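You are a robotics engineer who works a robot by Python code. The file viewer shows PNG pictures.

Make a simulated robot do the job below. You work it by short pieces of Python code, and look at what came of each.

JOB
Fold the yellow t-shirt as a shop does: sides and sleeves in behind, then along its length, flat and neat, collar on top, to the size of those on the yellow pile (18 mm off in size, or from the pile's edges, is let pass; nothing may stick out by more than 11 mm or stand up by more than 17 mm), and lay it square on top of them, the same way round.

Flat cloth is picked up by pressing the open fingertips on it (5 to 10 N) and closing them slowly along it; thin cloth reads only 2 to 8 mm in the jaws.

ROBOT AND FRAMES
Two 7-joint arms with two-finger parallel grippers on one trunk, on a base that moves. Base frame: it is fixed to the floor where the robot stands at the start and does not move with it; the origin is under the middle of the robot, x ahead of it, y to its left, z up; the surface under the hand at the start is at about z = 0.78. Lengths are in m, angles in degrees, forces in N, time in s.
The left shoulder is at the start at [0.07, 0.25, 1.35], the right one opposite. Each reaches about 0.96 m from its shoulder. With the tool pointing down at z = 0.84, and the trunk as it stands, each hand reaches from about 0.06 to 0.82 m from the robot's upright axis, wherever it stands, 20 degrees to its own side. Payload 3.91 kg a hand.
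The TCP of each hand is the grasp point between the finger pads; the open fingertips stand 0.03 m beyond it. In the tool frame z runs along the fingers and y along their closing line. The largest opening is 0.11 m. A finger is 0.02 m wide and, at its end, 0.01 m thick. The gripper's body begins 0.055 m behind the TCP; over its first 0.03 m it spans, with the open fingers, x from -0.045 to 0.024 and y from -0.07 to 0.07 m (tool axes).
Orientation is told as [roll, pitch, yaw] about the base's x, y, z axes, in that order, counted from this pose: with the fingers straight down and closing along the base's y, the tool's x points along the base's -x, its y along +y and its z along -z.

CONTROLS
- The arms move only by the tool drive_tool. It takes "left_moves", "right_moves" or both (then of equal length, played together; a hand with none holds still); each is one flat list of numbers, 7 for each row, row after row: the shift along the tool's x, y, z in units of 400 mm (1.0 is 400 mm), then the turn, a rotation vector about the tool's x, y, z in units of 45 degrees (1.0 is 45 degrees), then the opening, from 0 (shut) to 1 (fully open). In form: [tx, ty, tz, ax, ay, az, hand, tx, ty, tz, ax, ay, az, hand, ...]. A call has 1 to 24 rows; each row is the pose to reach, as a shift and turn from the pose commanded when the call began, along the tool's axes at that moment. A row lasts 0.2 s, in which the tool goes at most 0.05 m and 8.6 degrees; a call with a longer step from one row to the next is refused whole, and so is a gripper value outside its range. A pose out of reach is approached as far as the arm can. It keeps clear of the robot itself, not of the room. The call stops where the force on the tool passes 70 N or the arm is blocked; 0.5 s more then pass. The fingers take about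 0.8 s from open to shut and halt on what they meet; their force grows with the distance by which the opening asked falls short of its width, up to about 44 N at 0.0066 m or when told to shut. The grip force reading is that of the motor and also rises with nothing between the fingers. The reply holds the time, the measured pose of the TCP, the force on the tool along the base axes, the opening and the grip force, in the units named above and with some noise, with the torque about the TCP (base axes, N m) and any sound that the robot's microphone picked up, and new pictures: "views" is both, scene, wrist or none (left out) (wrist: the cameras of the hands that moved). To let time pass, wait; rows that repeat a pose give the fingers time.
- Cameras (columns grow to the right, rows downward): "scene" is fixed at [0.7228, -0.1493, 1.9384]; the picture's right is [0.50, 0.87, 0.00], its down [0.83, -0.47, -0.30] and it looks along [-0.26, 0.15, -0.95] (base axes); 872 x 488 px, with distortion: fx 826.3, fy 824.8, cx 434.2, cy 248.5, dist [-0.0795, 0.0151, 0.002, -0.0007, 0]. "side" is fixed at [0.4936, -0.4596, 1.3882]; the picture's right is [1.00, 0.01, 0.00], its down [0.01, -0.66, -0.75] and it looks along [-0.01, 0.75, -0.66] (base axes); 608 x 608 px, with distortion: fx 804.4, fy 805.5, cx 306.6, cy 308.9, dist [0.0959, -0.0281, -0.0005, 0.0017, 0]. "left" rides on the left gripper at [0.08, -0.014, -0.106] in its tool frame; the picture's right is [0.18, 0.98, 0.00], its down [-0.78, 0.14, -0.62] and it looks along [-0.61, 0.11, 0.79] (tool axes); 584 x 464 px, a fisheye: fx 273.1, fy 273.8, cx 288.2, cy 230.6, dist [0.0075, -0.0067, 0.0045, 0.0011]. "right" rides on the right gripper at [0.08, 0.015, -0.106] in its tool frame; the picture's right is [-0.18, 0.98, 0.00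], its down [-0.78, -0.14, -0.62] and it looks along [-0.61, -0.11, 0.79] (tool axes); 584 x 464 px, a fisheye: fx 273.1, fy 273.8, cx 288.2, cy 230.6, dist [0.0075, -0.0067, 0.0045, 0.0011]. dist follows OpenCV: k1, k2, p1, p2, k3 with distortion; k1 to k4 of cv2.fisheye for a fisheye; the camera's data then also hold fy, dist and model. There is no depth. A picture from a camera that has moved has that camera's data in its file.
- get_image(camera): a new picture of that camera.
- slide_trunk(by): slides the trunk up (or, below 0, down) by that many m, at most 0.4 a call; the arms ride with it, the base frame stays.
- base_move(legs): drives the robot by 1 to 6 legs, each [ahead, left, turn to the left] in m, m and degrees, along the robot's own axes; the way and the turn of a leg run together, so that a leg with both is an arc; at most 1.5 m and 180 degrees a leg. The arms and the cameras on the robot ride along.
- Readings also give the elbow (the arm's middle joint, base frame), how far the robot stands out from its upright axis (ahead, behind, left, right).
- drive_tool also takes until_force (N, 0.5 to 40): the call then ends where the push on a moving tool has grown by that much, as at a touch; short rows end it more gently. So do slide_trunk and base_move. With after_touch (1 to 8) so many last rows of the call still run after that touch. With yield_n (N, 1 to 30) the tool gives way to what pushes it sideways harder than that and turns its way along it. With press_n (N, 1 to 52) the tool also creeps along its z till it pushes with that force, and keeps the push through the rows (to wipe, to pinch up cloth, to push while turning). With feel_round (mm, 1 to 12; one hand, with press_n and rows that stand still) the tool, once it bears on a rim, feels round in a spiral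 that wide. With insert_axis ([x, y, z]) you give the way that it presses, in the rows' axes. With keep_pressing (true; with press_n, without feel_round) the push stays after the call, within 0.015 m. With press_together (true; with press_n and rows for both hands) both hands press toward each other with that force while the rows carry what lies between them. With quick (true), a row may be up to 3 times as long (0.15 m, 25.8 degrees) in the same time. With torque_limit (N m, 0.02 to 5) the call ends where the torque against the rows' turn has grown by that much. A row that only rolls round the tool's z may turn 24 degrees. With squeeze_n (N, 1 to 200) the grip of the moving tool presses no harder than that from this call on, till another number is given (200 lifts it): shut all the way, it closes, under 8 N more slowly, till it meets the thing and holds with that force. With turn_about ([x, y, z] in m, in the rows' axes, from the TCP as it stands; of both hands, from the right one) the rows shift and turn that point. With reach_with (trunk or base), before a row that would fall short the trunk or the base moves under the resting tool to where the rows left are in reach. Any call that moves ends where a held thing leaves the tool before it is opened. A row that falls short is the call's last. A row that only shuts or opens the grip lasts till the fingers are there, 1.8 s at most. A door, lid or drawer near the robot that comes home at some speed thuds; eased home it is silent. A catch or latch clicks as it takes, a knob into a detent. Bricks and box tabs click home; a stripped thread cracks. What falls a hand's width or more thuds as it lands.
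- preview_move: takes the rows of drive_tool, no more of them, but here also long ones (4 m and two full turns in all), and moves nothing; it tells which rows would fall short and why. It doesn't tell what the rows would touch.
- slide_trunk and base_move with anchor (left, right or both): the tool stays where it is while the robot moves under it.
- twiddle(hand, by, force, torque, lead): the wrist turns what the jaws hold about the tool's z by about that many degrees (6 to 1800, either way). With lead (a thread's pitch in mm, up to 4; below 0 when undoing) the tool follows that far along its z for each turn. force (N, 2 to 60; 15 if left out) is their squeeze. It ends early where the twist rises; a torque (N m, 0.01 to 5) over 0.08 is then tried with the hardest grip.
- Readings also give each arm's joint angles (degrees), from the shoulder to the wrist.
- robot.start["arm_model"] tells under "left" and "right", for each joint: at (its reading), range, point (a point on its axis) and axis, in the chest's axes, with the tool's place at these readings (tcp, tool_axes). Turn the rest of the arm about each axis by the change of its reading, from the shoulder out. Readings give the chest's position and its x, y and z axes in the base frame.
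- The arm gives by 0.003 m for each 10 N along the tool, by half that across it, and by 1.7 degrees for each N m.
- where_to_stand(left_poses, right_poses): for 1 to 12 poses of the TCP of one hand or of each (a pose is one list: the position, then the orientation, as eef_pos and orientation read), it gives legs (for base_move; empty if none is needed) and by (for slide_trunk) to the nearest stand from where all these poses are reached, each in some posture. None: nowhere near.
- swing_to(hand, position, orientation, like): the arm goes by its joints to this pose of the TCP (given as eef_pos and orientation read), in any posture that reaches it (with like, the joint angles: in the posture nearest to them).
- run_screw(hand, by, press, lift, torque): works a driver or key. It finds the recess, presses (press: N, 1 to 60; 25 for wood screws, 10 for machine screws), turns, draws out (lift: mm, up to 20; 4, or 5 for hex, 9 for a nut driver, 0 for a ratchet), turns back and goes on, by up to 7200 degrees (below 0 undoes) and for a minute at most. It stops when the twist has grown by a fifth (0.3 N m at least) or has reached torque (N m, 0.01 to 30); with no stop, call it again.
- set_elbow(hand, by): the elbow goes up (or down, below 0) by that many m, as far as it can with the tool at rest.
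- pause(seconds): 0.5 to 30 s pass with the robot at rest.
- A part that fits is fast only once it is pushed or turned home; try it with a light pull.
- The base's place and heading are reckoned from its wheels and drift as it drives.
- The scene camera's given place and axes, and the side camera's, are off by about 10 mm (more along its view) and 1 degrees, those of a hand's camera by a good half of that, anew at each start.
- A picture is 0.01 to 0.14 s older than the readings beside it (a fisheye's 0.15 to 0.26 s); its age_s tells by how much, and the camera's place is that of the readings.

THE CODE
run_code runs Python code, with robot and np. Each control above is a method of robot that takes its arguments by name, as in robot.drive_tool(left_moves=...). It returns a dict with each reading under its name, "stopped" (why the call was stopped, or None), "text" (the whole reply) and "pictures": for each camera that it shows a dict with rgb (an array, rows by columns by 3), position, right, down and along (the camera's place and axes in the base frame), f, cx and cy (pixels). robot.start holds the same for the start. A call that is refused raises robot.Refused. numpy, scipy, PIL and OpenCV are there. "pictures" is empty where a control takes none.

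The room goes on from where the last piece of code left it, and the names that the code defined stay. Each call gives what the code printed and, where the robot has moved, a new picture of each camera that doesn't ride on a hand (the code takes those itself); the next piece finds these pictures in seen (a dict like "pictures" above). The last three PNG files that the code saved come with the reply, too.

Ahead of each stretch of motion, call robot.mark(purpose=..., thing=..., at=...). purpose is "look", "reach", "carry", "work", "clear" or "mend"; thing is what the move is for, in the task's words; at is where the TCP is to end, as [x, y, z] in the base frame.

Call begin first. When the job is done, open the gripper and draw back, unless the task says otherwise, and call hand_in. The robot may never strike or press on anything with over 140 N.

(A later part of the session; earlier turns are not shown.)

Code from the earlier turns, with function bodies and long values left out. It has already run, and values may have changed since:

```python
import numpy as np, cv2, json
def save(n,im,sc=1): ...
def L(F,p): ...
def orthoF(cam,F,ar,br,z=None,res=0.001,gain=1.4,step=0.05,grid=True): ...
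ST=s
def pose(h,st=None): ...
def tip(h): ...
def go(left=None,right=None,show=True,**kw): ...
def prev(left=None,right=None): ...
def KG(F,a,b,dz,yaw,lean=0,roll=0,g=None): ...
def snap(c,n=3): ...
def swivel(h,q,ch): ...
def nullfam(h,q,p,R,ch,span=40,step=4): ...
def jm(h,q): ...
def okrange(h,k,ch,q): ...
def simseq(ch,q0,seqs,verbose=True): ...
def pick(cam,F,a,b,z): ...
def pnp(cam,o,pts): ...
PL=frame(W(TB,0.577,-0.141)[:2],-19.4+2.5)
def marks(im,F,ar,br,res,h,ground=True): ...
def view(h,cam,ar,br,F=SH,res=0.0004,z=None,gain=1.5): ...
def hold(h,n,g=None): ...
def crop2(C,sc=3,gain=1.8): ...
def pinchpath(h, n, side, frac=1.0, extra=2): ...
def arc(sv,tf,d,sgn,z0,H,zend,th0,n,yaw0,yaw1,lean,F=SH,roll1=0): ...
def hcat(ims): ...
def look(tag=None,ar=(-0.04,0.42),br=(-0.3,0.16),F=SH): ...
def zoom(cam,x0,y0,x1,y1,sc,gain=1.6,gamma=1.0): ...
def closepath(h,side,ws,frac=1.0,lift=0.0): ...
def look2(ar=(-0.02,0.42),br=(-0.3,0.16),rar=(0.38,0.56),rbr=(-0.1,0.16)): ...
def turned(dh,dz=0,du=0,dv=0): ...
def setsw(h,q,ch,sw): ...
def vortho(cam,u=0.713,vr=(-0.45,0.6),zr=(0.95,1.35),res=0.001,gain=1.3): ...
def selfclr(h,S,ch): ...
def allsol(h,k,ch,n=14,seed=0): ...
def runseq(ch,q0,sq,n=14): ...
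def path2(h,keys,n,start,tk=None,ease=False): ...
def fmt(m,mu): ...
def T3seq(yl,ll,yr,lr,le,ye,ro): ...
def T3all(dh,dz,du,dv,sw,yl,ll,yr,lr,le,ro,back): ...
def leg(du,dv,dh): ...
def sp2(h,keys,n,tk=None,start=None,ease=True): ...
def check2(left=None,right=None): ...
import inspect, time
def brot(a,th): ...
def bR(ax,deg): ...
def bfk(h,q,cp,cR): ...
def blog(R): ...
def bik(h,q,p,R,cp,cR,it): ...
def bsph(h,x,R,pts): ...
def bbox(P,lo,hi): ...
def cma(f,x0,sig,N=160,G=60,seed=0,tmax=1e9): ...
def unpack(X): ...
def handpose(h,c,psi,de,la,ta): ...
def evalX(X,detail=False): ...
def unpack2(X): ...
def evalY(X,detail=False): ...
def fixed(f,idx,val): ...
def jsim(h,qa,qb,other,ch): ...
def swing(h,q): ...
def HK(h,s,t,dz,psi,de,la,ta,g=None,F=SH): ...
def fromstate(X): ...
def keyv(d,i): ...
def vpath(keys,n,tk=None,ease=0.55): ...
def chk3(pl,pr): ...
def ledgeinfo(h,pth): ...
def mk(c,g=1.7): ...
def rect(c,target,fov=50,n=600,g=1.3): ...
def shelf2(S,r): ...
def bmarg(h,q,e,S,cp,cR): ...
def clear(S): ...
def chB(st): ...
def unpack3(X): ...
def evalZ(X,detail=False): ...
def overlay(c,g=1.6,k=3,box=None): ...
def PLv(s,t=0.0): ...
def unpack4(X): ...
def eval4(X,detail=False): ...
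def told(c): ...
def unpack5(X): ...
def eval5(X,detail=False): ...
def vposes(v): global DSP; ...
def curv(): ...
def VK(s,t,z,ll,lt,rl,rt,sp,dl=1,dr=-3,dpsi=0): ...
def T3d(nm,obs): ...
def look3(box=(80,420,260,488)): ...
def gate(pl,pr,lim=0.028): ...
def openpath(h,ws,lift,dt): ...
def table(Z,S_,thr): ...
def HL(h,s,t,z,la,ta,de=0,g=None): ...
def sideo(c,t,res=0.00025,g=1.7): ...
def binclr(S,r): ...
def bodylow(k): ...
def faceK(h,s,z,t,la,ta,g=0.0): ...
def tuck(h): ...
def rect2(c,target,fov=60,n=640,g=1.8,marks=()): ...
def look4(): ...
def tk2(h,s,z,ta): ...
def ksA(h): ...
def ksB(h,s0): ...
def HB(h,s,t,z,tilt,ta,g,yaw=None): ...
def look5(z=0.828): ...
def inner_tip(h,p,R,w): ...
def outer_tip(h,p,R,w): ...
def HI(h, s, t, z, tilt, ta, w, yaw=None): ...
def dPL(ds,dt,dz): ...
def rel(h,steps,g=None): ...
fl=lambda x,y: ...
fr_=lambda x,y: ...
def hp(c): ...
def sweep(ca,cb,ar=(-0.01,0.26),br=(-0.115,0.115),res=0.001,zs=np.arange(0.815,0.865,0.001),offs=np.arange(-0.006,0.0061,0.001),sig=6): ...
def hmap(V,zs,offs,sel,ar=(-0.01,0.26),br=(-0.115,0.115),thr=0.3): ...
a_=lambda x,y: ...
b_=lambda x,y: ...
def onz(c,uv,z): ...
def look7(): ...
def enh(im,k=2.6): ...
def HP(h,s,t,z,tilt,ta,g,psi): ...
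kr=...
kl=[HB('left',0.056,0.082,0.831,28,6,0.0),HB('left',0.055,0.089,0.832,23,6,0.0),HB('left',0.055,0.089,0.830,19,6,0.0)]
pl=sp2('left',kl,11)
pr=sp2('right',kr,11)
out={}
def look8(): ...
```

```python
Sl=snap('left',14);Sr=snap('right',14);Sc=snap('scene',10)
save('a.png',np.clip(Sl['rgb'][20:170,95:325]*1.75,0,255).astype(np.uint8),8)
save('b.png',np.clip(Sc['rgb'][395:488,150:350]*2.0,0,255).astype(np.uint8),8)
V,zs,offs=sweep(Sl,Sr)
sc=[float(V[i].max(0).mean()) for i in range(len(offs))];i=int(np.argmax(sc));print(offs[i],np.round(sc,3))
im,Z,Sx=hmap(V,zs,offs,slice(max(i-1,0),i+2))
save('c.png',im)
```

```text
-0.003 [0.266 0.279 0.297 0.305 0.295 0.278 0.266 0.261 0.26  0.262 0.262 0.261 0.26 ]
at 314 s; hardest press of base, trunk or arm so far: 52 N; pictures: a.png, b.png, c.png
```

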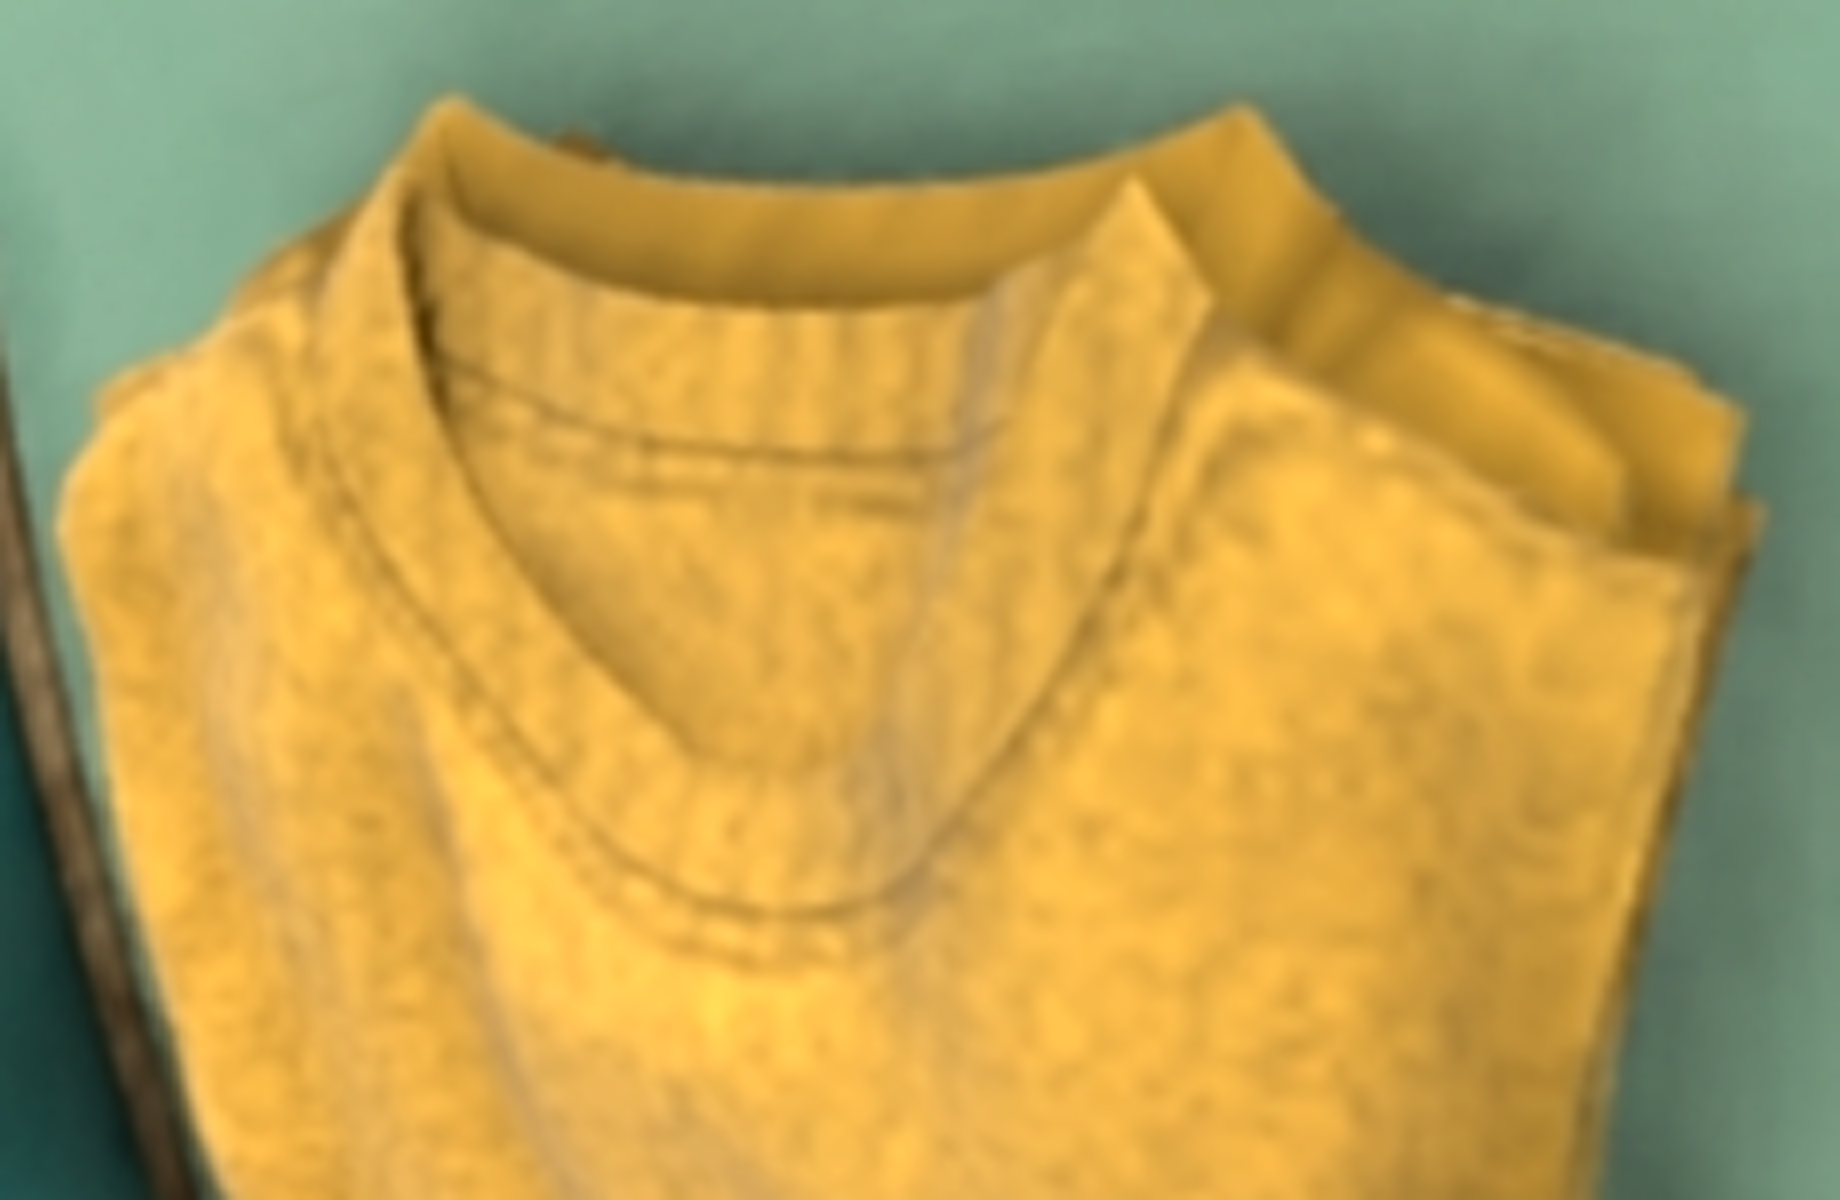

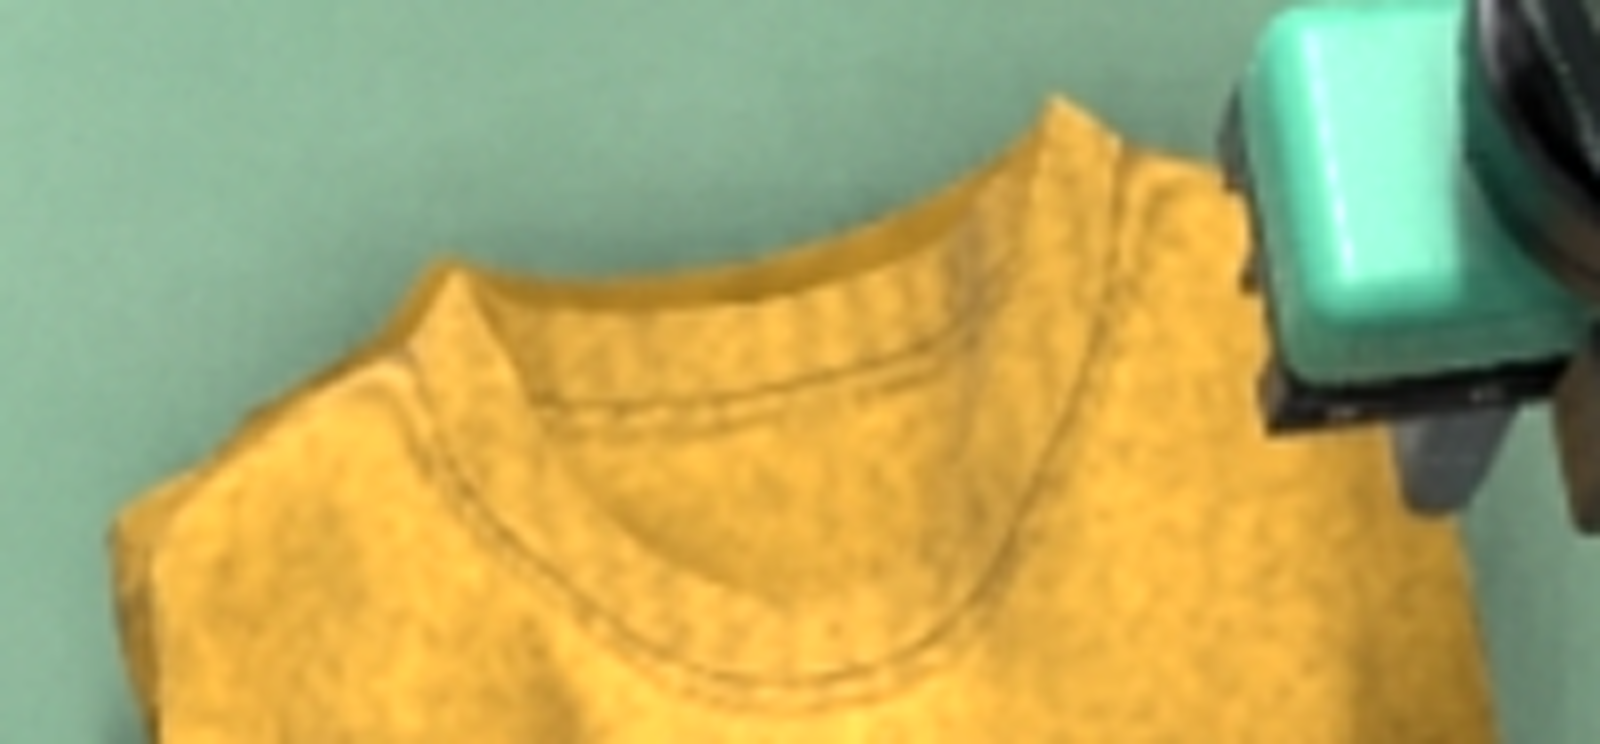

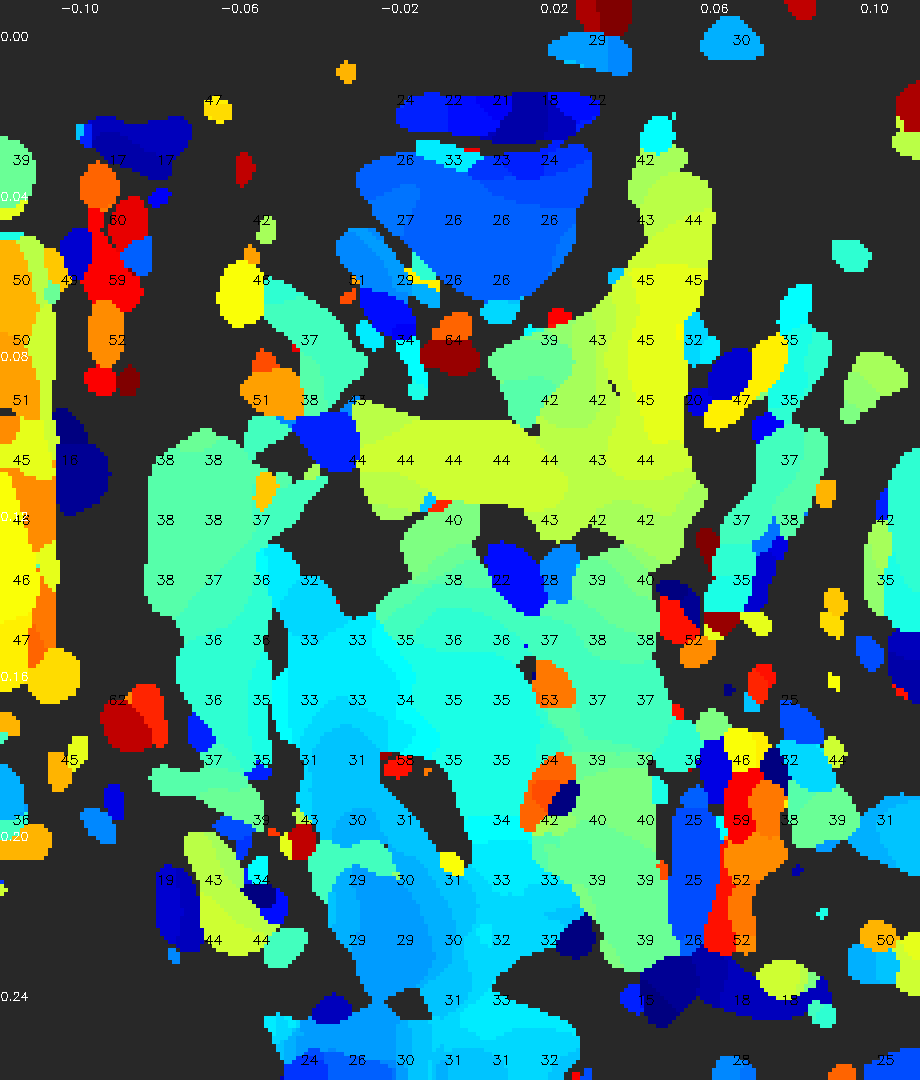

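```python
a_=lambda x,y:(95+(x+0.5)/8-0.5,20+(y+0.5)/8-0.5);b_=lambda x,y:(150+(x+0.5)/8-0.5,395+(y+0.5)/8-0.5)
St=told(Sc)
T3d('my tipL',[(Sl,a_(1135,175)),(St,b_(1058,93))])
T3d('my tipR',[(Sl,a_(410,165)),(St,b_(457,275))])
T3d('pile tipR',[(Sl,a_(452,95)),(St,b_(447,257))])
T3d('hem cornerR',[(Sl,a_(98,395)),(St,b_(112,520))])
T3d('shoulderR',[(Sl,a_(58,520)),(St,b_(152,545))])
print('pile tipL',onz(Sl,a_(1245,102),0.815),'pile cornerL',onz(Sl,a_(1745,410),0.803),'lower',onz(Sl,a_(1762,505),0.783))
for z in(0.825,0.833,0.84): print(z,'my cornerL',onz(Sl,a_(1700,565),z),'edge',onz(Sl,a_(1605,1000),z),'scene edge',onz(St,b_(1470,570),z),onz(St,b_(1498,735),z))
for z in(0.815,0.825): print(z,'hemR scene',onz(St,b_(110,535),z),onz(St,b_(118,610),z),onz(St,b_(150,725),z))
save('a.png',np.vstack([sideo(Sl,-0.095,g=1.9),sideo(Sr,0.097,g=2.3),sideo(Sr,-0.098,g=2.3)]))
```

```text
my tipL [-0.003  0.06 ] 0.844 [[-0.7, -0.8], [0.4, 0.3]]
my tipR [ 0.002 -0.047] 0.822 [[-0.6, -1.0], [0.5, 0.7]]
pile tipR [-0.004 -0.051] 0.81 [[-0.3, -0.5], [0.2, 0.4]]
hem cornerR [ 0.029 -0.108] 0.827 [[-0.5, -0.7], [0.4, 0.6]]
shoulderR [ 0.038 -0.096] 0.845 [[-1.3, -1.7], [1.1, 1.4]]
pile tipL [-0.0046  0.055 ] pile cornerL [0.0201 0.1017] lower [0.0354 0.0999]
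0.825 my cornerL [0.0287 0.1057] edge [0.0744 0.1029] scene edge [0.0852 0.1092] [0.1119 0.1086]
0.833 my cornerL [0.0259 0.1078] edge [0.0695 0.1052] scene edge [0.0858 0.1101] [0.1123 0.1094]
0.84 my cornerL [0.0234 0.1097] edge [0.0652 0.1072] scene edge [0.0863 0.1108] [0.1126 0.1102]
0.815 hemR scene [ 0.0294 -0.1125] [ 0.0418 -0.1129] [ 0.0614 -0.1103]
0.825 hemR scene [ 0.0306 -0.1095] [ 0.0429 -0.1098] [ 0.0623 -0.1072]
at 314 s; hardest press of base, trunk or arm so far: 52 N; pictures: a.png
```

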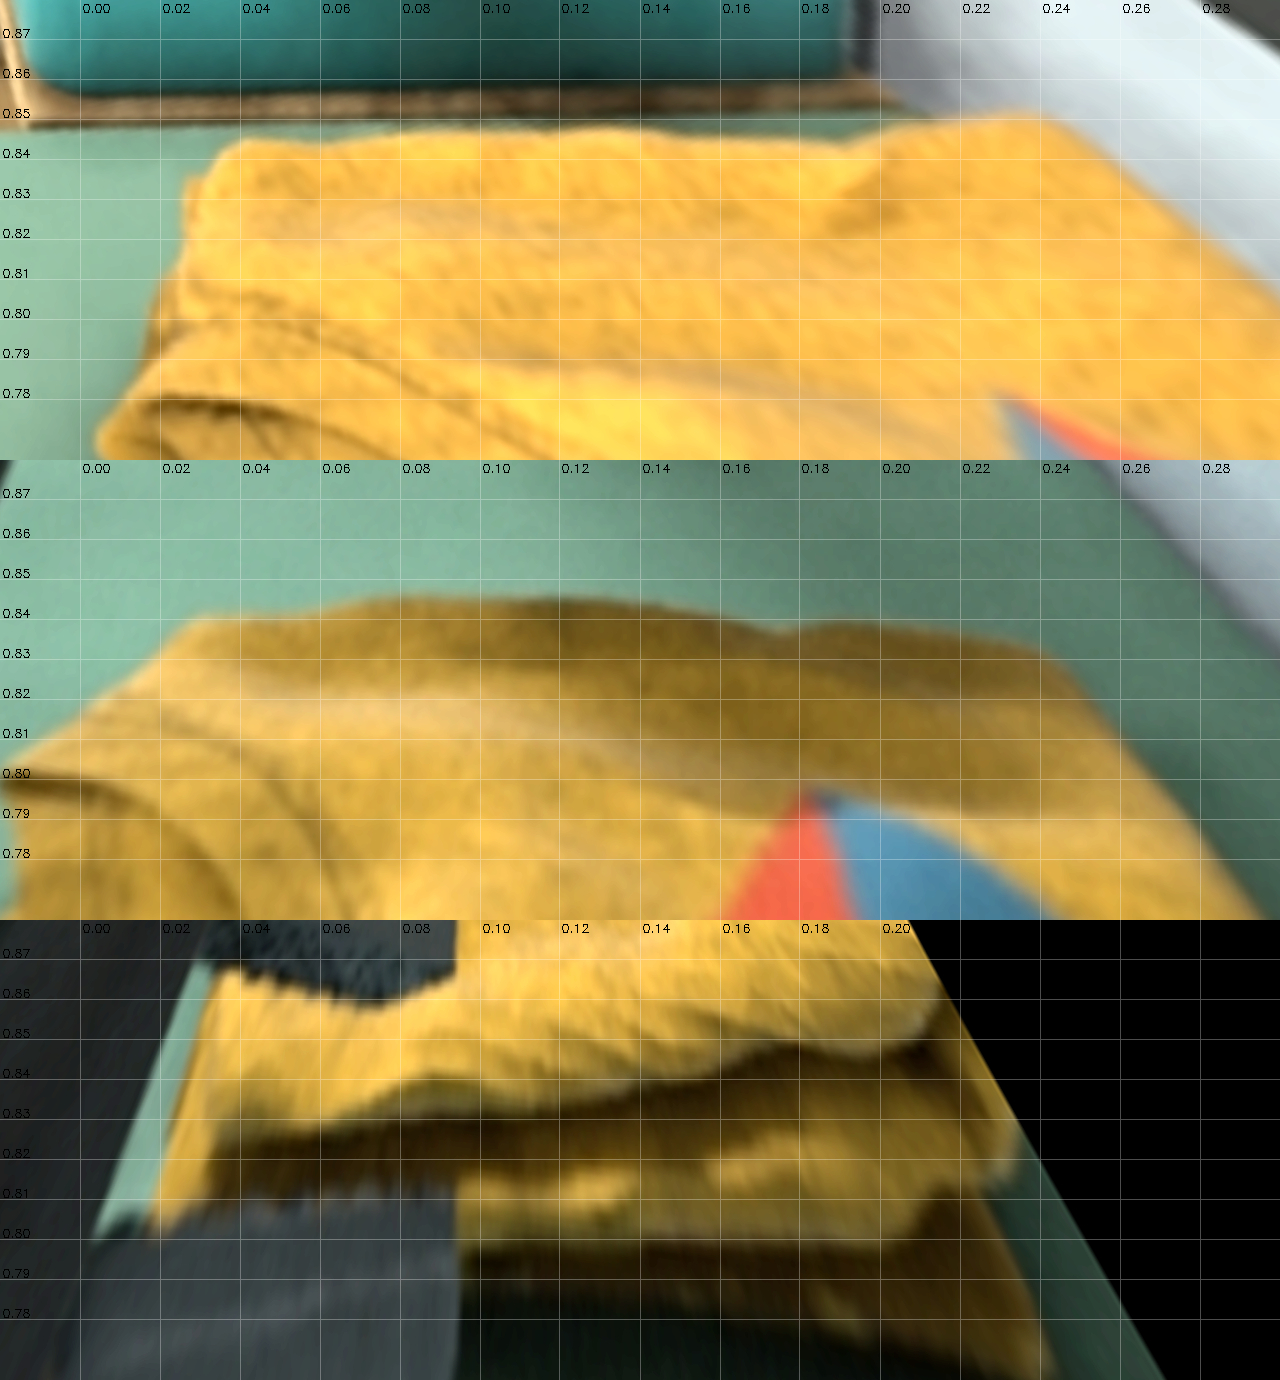

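```python
w=0.028
kr=[HI('right',0.046,-0.116,0.858,23,10,w),HI('right',0.038,-0.114,0.832,24,3,w),HI('right',0.038,-0.108,0.8262,24,3,w)]
pr=sp2('right',kr,12,tk=[0,0.5,0.82,1]);pr+=[pr[-1]]
k2=[HI('right',0.038,-0.099,0.8235,24,3,w),HI('right',0.038,-0.084,0.8228,24,3,w)]
chk3([hold('left',1)[0]]*(len(pr)+2),pr+k2)
```

```text
left step 0.000 0.0 err 0.000 wall/ledge/table [0.07  0.056 0.16 ] q [ 92.  25. -85.  92.  84. -73.  77.]
right step 0.015 3.0 err 0.000 wall/ledge/table [0.658 0.046 0.013] q [ 94.  45. -99.  83. -65.  71.  21.]
mutual 0.169
   left jm 41 el 92 self 0.088 dq 0
   right jm 41 el 80 self 0.129 dq 2
   side cam 0.268
at 314 s; hardest press of base, trunk or arm so far: 52 N; pictures: none, as the robot has not moved
```

```python
w=0.028;tl=19
kr=[HI('right',0.046,-0.116,0.860,19,10,w),HI('right',0.038,-0.115,0.834,tl,3,w),HI('right',0.038,-0.109,0.8265,tl,3,w)]
pr=sp2('right',kr,12,tk=[0,0.5,0.82,1]);pr+=[pr[-1]]
check2(None,pr)
def look9():
    time.sleep(0.6)
    C={c:snap(c,6) for c in('left','right','scene')}
    save('a.png',np.hstack([np.clip(C['left']['rgb'][20:190,70:220]*1.75,0,255),np.clip(C['right']['rgb'][100:270,210:360]*2.3,0,255)]).astype(np.uint8),6)
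    save('b.png',np.hstack([orthoF(C['right'],PL,(0.0,0.17),(-0.14,-0.04),z=0.822,res=0.0002,step=0.01,gain=2.3),orthoF(told(C['scene']),PL,(0.0,0.17),(-0.14,-0.04),z=0.825,res=0.0002,step=0.01,gain=2.0)]))
    p,R=pose('right');q=inner_tip('right',p,R,ST['right_grip_width']);print(np.round([*L(PL,q),q[2]],4))
    return C
if gate(None,pr):
    robot.mark(purpose='reach',thing='right hem corner of the folded yellow t-shirt',at=[float(x) for x in pr[-1][0]])
    go(None,pr)
    C=look9()
```

```text
right step 0.009 2.9 err 0.000 wall/ledge/table [0.658 0.045 0.022] q [  96.   45. -101.   82.  -69.   74.   22.]
mutual 0.173
   right jm 40 el 82 self 0.130 dq 2
shelf 0.045 joint margin 41
t 316.8 stopped None chest [0.0166, 0.072, 1.0399]
  left tip SH [ 0.3322 -0.2107] dz 0.1088 [-20.1, -12.1, -16.9] F [0.2, -0.1, -0.2] w 0.0152 0.1 q [91.9, 25.2, -85.2, 93.0, 84.1, -73.3, 77.7] clr [0.068 0.06  0.164]
  right tip SH [ 0.2868 -0.4535] dz 0.0459 [-18.9, 3.3, 163.5] F [0.1, -0.4, 0.6] w 0.0282 0.1 q [95.6, 45.9, -99.8, 83.5, -69.5, 73.8, 22.2] clr [0.658 0.067 0.024]
  mutual 0.184
   ["right joints allow a turn about the tool's z of: [170.0, -190.0]", 'hardest press of base, trunk or arm so far: 52 N', 'stops so far: 2']
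[ 0.039  -0.109   0.8263]
at 317 s; hardest press of base, trunk or arm so far: 52 N; pictures: scene, side, a.png, b.png
```

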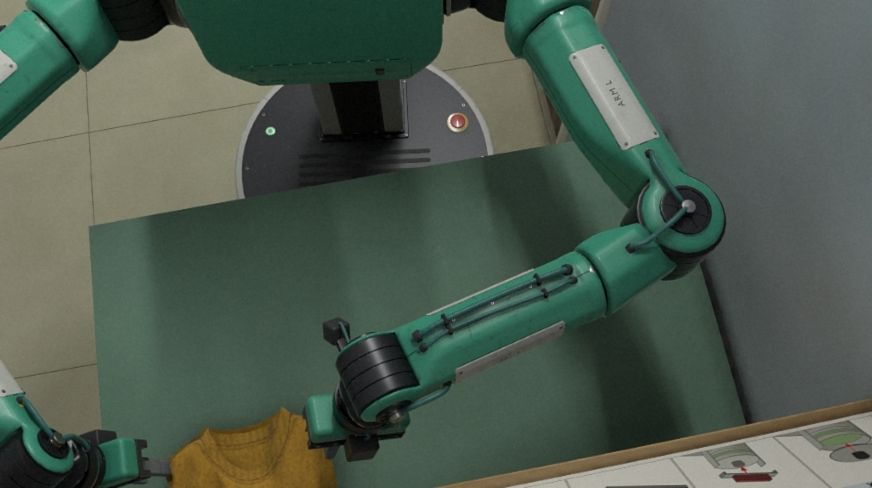

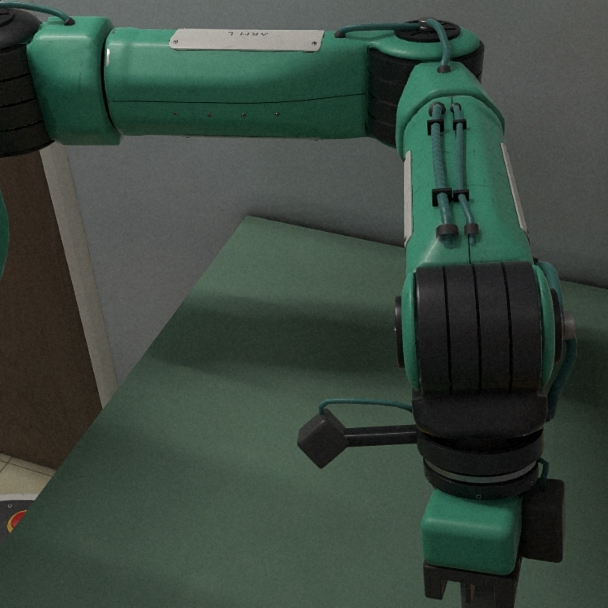

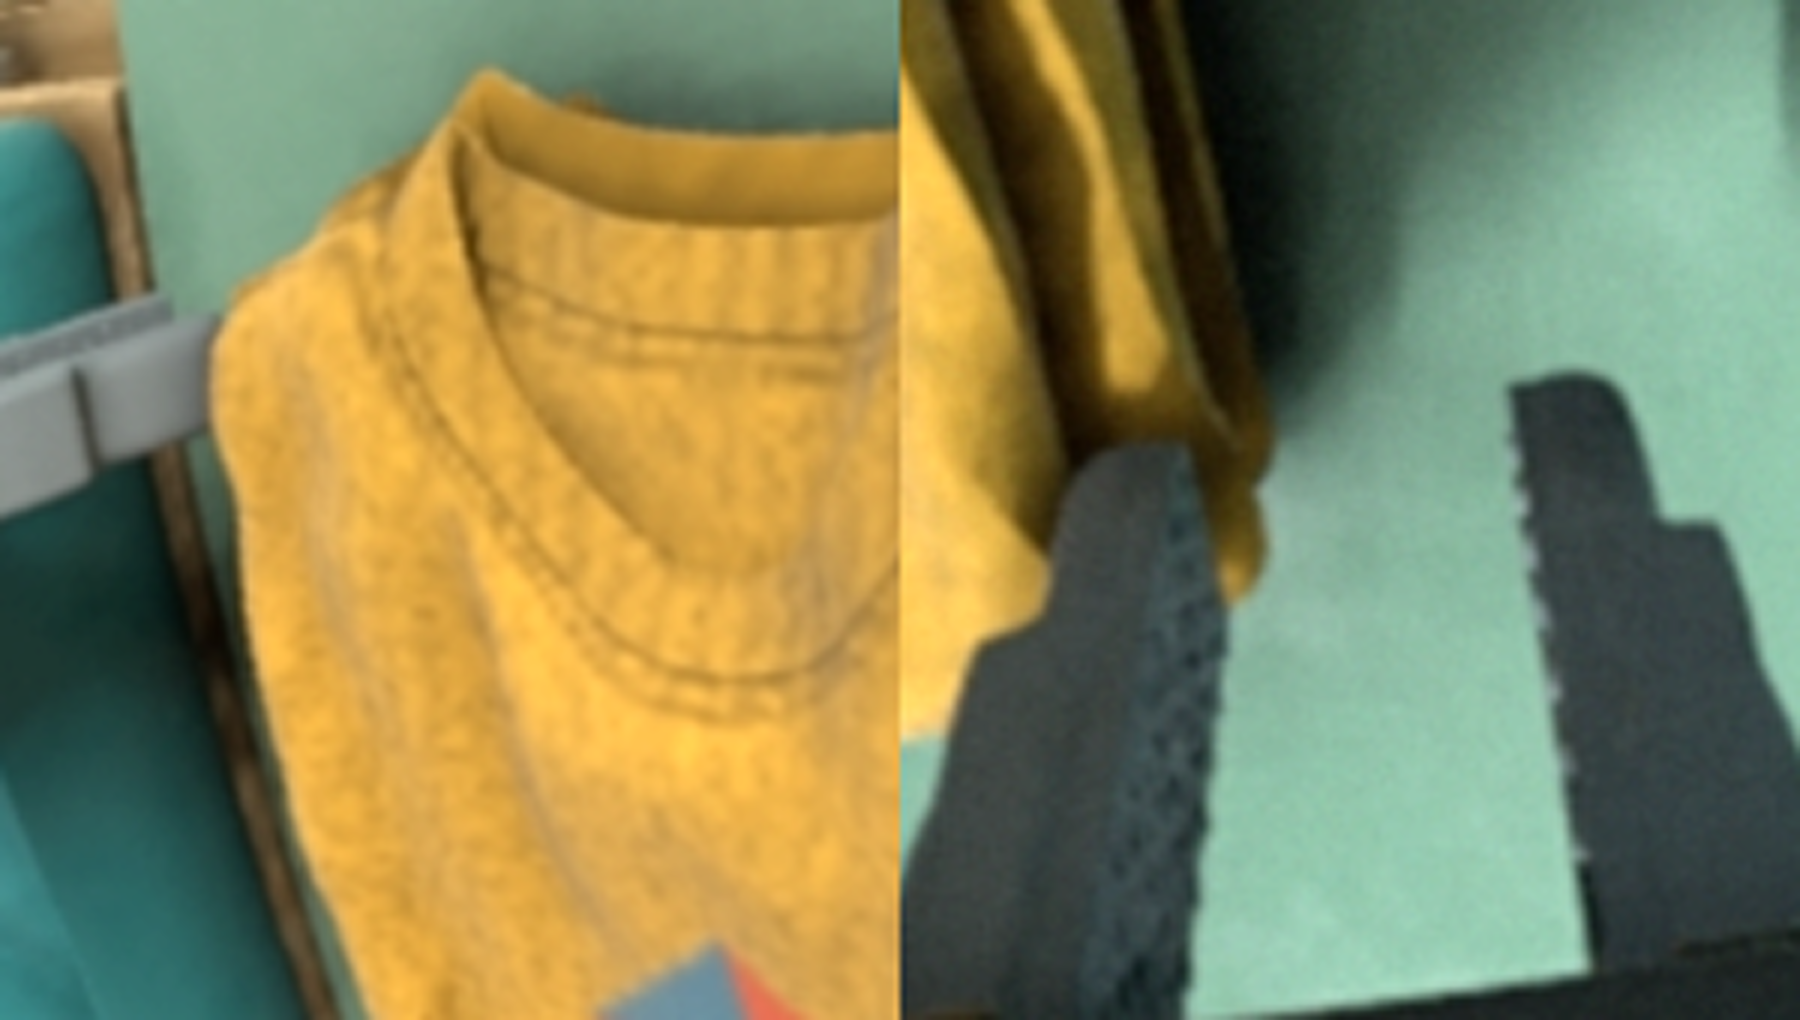

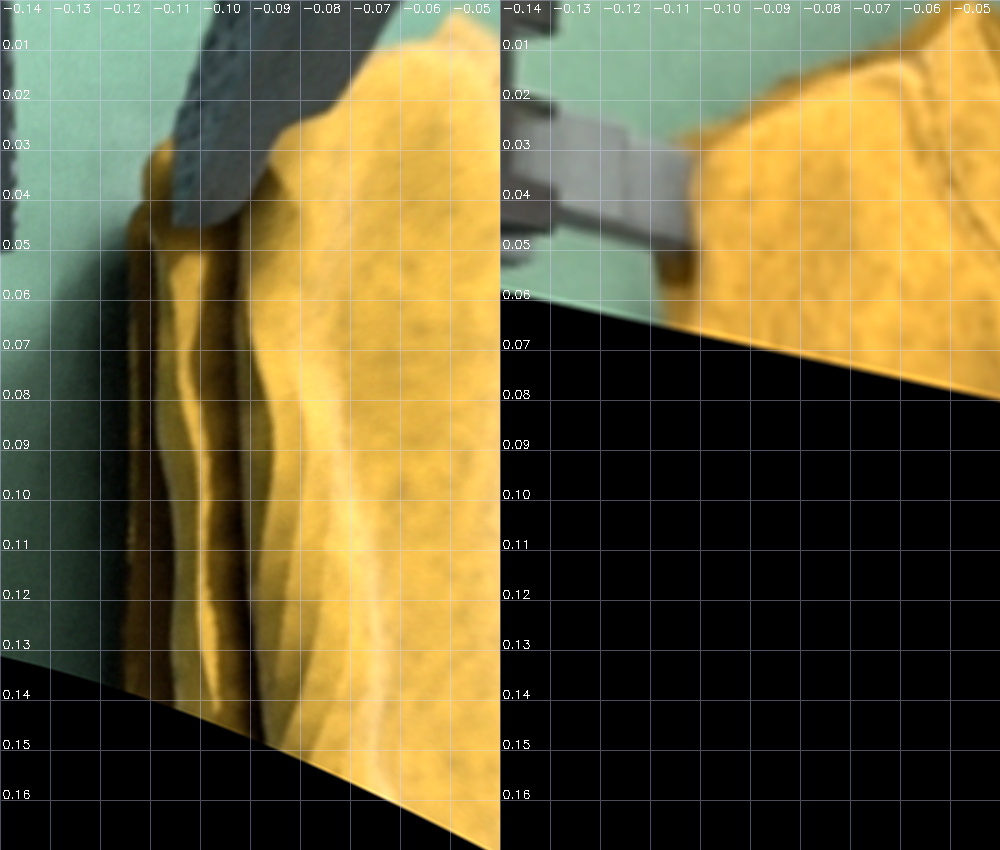

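```python
k2=[HI('right',0.039,-0.100,0.8238,19,3,w),HI('right',0.039,-0.083,0.8228,19,3,w)]
pr=sp2('right',k2,9,tk=[0,0.4,1]);pr+=[pr[-1]]
robot.mark(purpose='work',thing='tuck in the right hem corner of the yellow t-shirt',at=[float(x) for x in pr[-1][0]])
go(None,pr)
C=look9()
```

```text
t 319.0 stopped None chest [0.0166, 0.072, 1.0399]
  left tip SH [ 0.3322 -0.2107] dz 0.1088 [-20.1, -12.1, -16.9] F [0.0, 0.0, -0.2] w 0.0152 0.1 q [91.9, 25.2, -85.2, 93.0, 84.1, -73.3, 77.7] clr [0.068 0.06  0.164]
  right tip SH [ 0.2879 -0.4276] dz 0.0428 [-19.0, 2.9, 163.0] F [-0.2, -0.6, 1.3] w 0.0282 0.0 q [95.3, 44.1, -99.8, 85.0, -70.0, 72.8, 25.8] clr [0.658 0.069 0.034]
  mutual 0.159
   ["right joints allow a turn about the tool's z of: [150.0, -200.0]", 'hardest press of base, trunk or arm so far: 52 N', 'stops so far: 2']
[ 0.0392 -0.083   0.8232]
at 320 s; hardest press of base, trunk or arm so far: 52 N; pictures: scene, side, a.png, b.png
```

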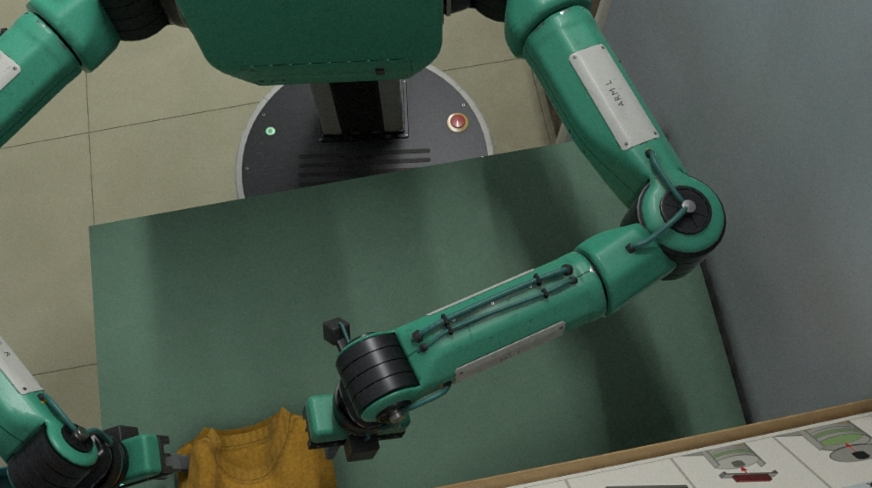

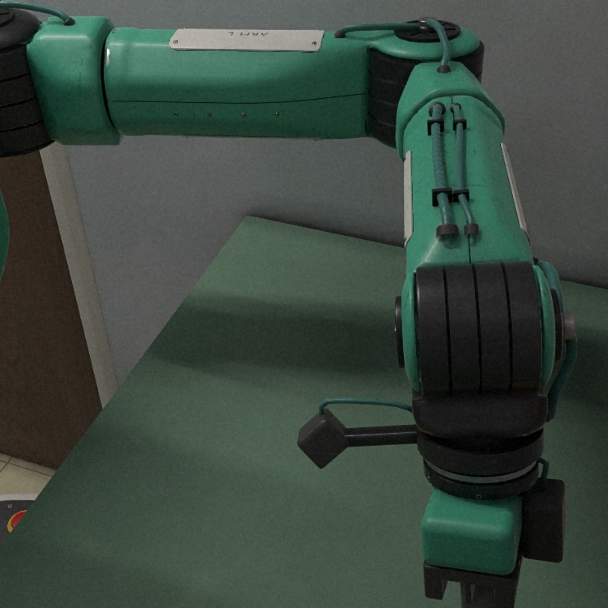

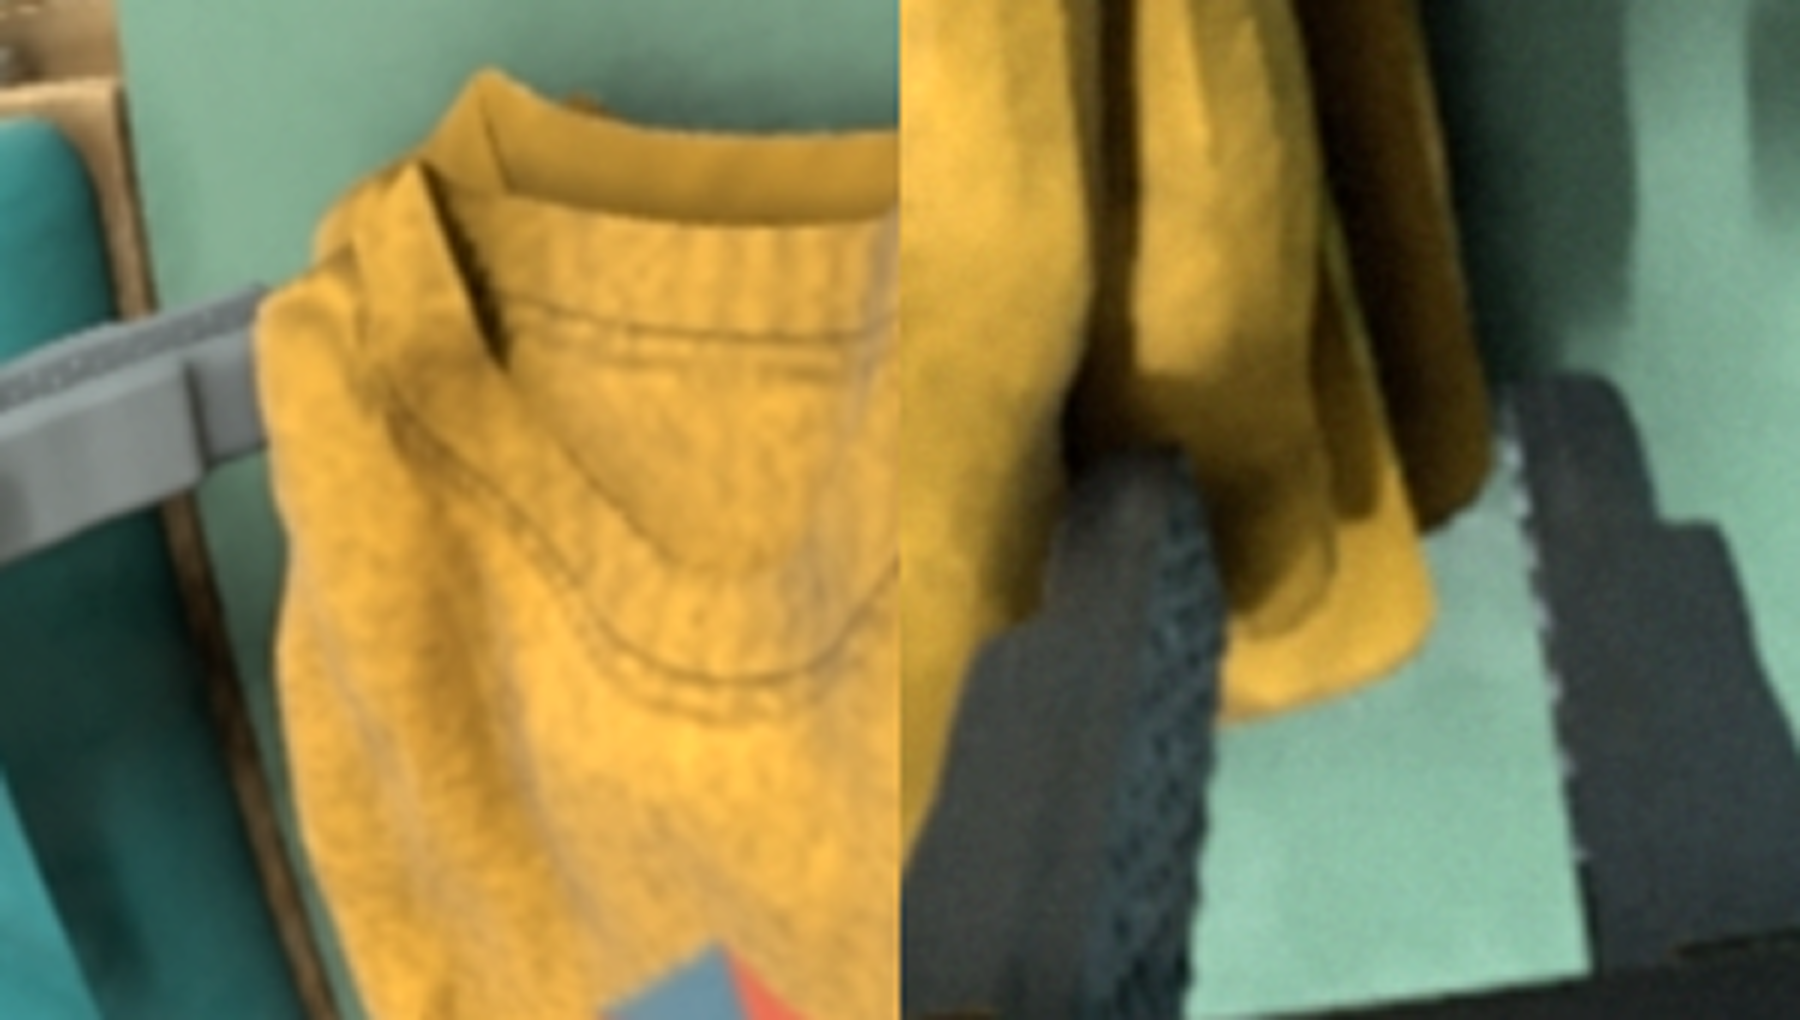

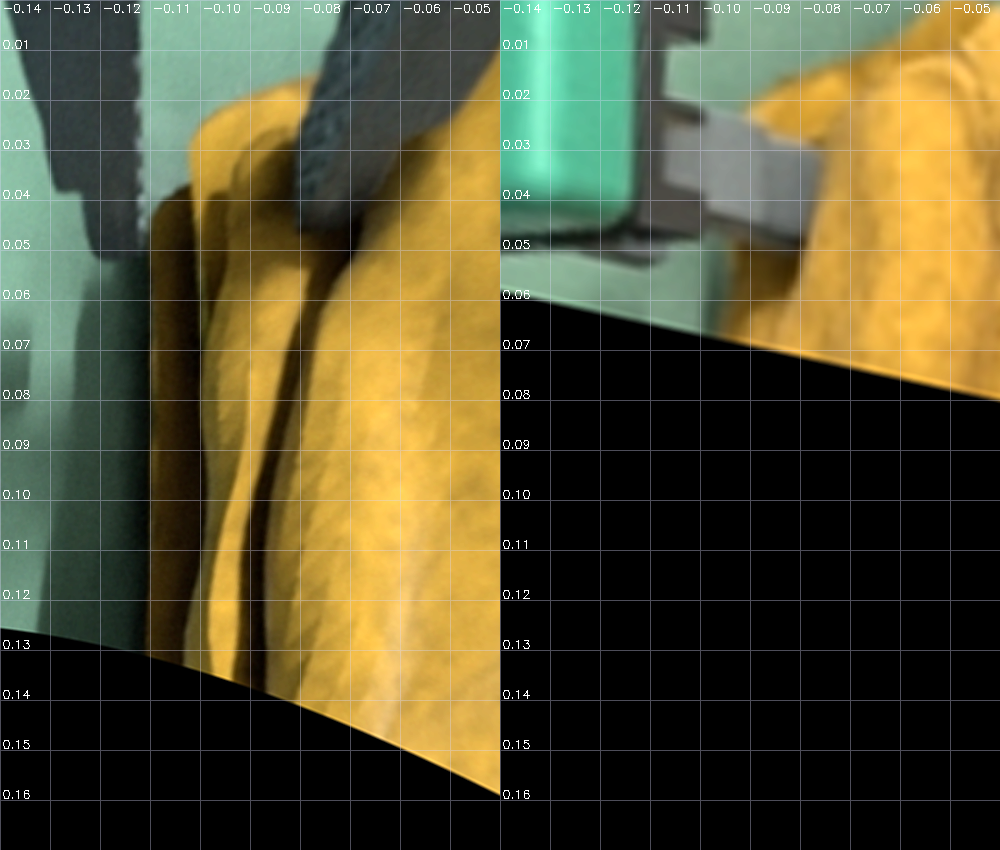

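```python
ks=[HI('right',0.039,-0.085,0.830,19,3,w),HI('right',0.039,-0.104,0.839,19,4,w),HI('right',0.052,-0.116,0.868,19,12,0.022),HB('right',0.09,-0.122,0.885,20,24,0.015)]
pr=sp2('right',ks,13,tk=[0,0.2,0.45,0.72,1])
check2(None,pr)
if gate(None,pr):
    robot.mark(purpose='clear',thing='right hem corner of the yellow t-shirt',at=[float(x) for x in pr[-1][0]])
    go(None,pr)
    C=look8()
```

```text
right step 0.013 3.6 err 0.000 wall/ledge/table [0.658 0.042 0.033] q [ 97.  49. -96.  87. -77.  60.  20.]
mutual 0.160
   right jm 40 el 83 self 0.128 dq 2
shelf 0.042 joint margin 41
t 323.4 stopped None chest [0.0165, 0.072, 1.0398]
  left tip SH [ 0.3321 -0.2108] dz 0.1089 [-20.1, -12.1, -16.9] F [0.0, 0.0, -0.2] w 0.0152 0.2 q [91.9, 25.2, -85.2, 93.0, 84.1, -73.3, 77.6] clr [0.068 0.06  0.164]
  right tip SH [ 0.3366 -0.4548] dz 0.1093 [-20.2, 24.1, 163.3] F [-0.5, -0.7, -0.6] w 0.0143 0.1 q [97.7, 49.3, -95.9, 88.0, -76.6, 59.9, 20.7] clr [0.658 0.039 0.074]
  mutual 0.177
   ["right joints allow a turn about the tool's z of: [170.0, -190.0]", 'hardest press of base, trunk or arm so far: 52 N', 'stops so far: 2']
[([-0.034, 0.153], 1.002), ([0.104, -0.179], 1.023)] [[0.075, 0.122, 0.885], [0.089, -0.122, 0.885]]
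at 323 s; hardest press of base, trunk or arm so far: 52 N; pictures: scene, side, b.png, c.png, a.png
```

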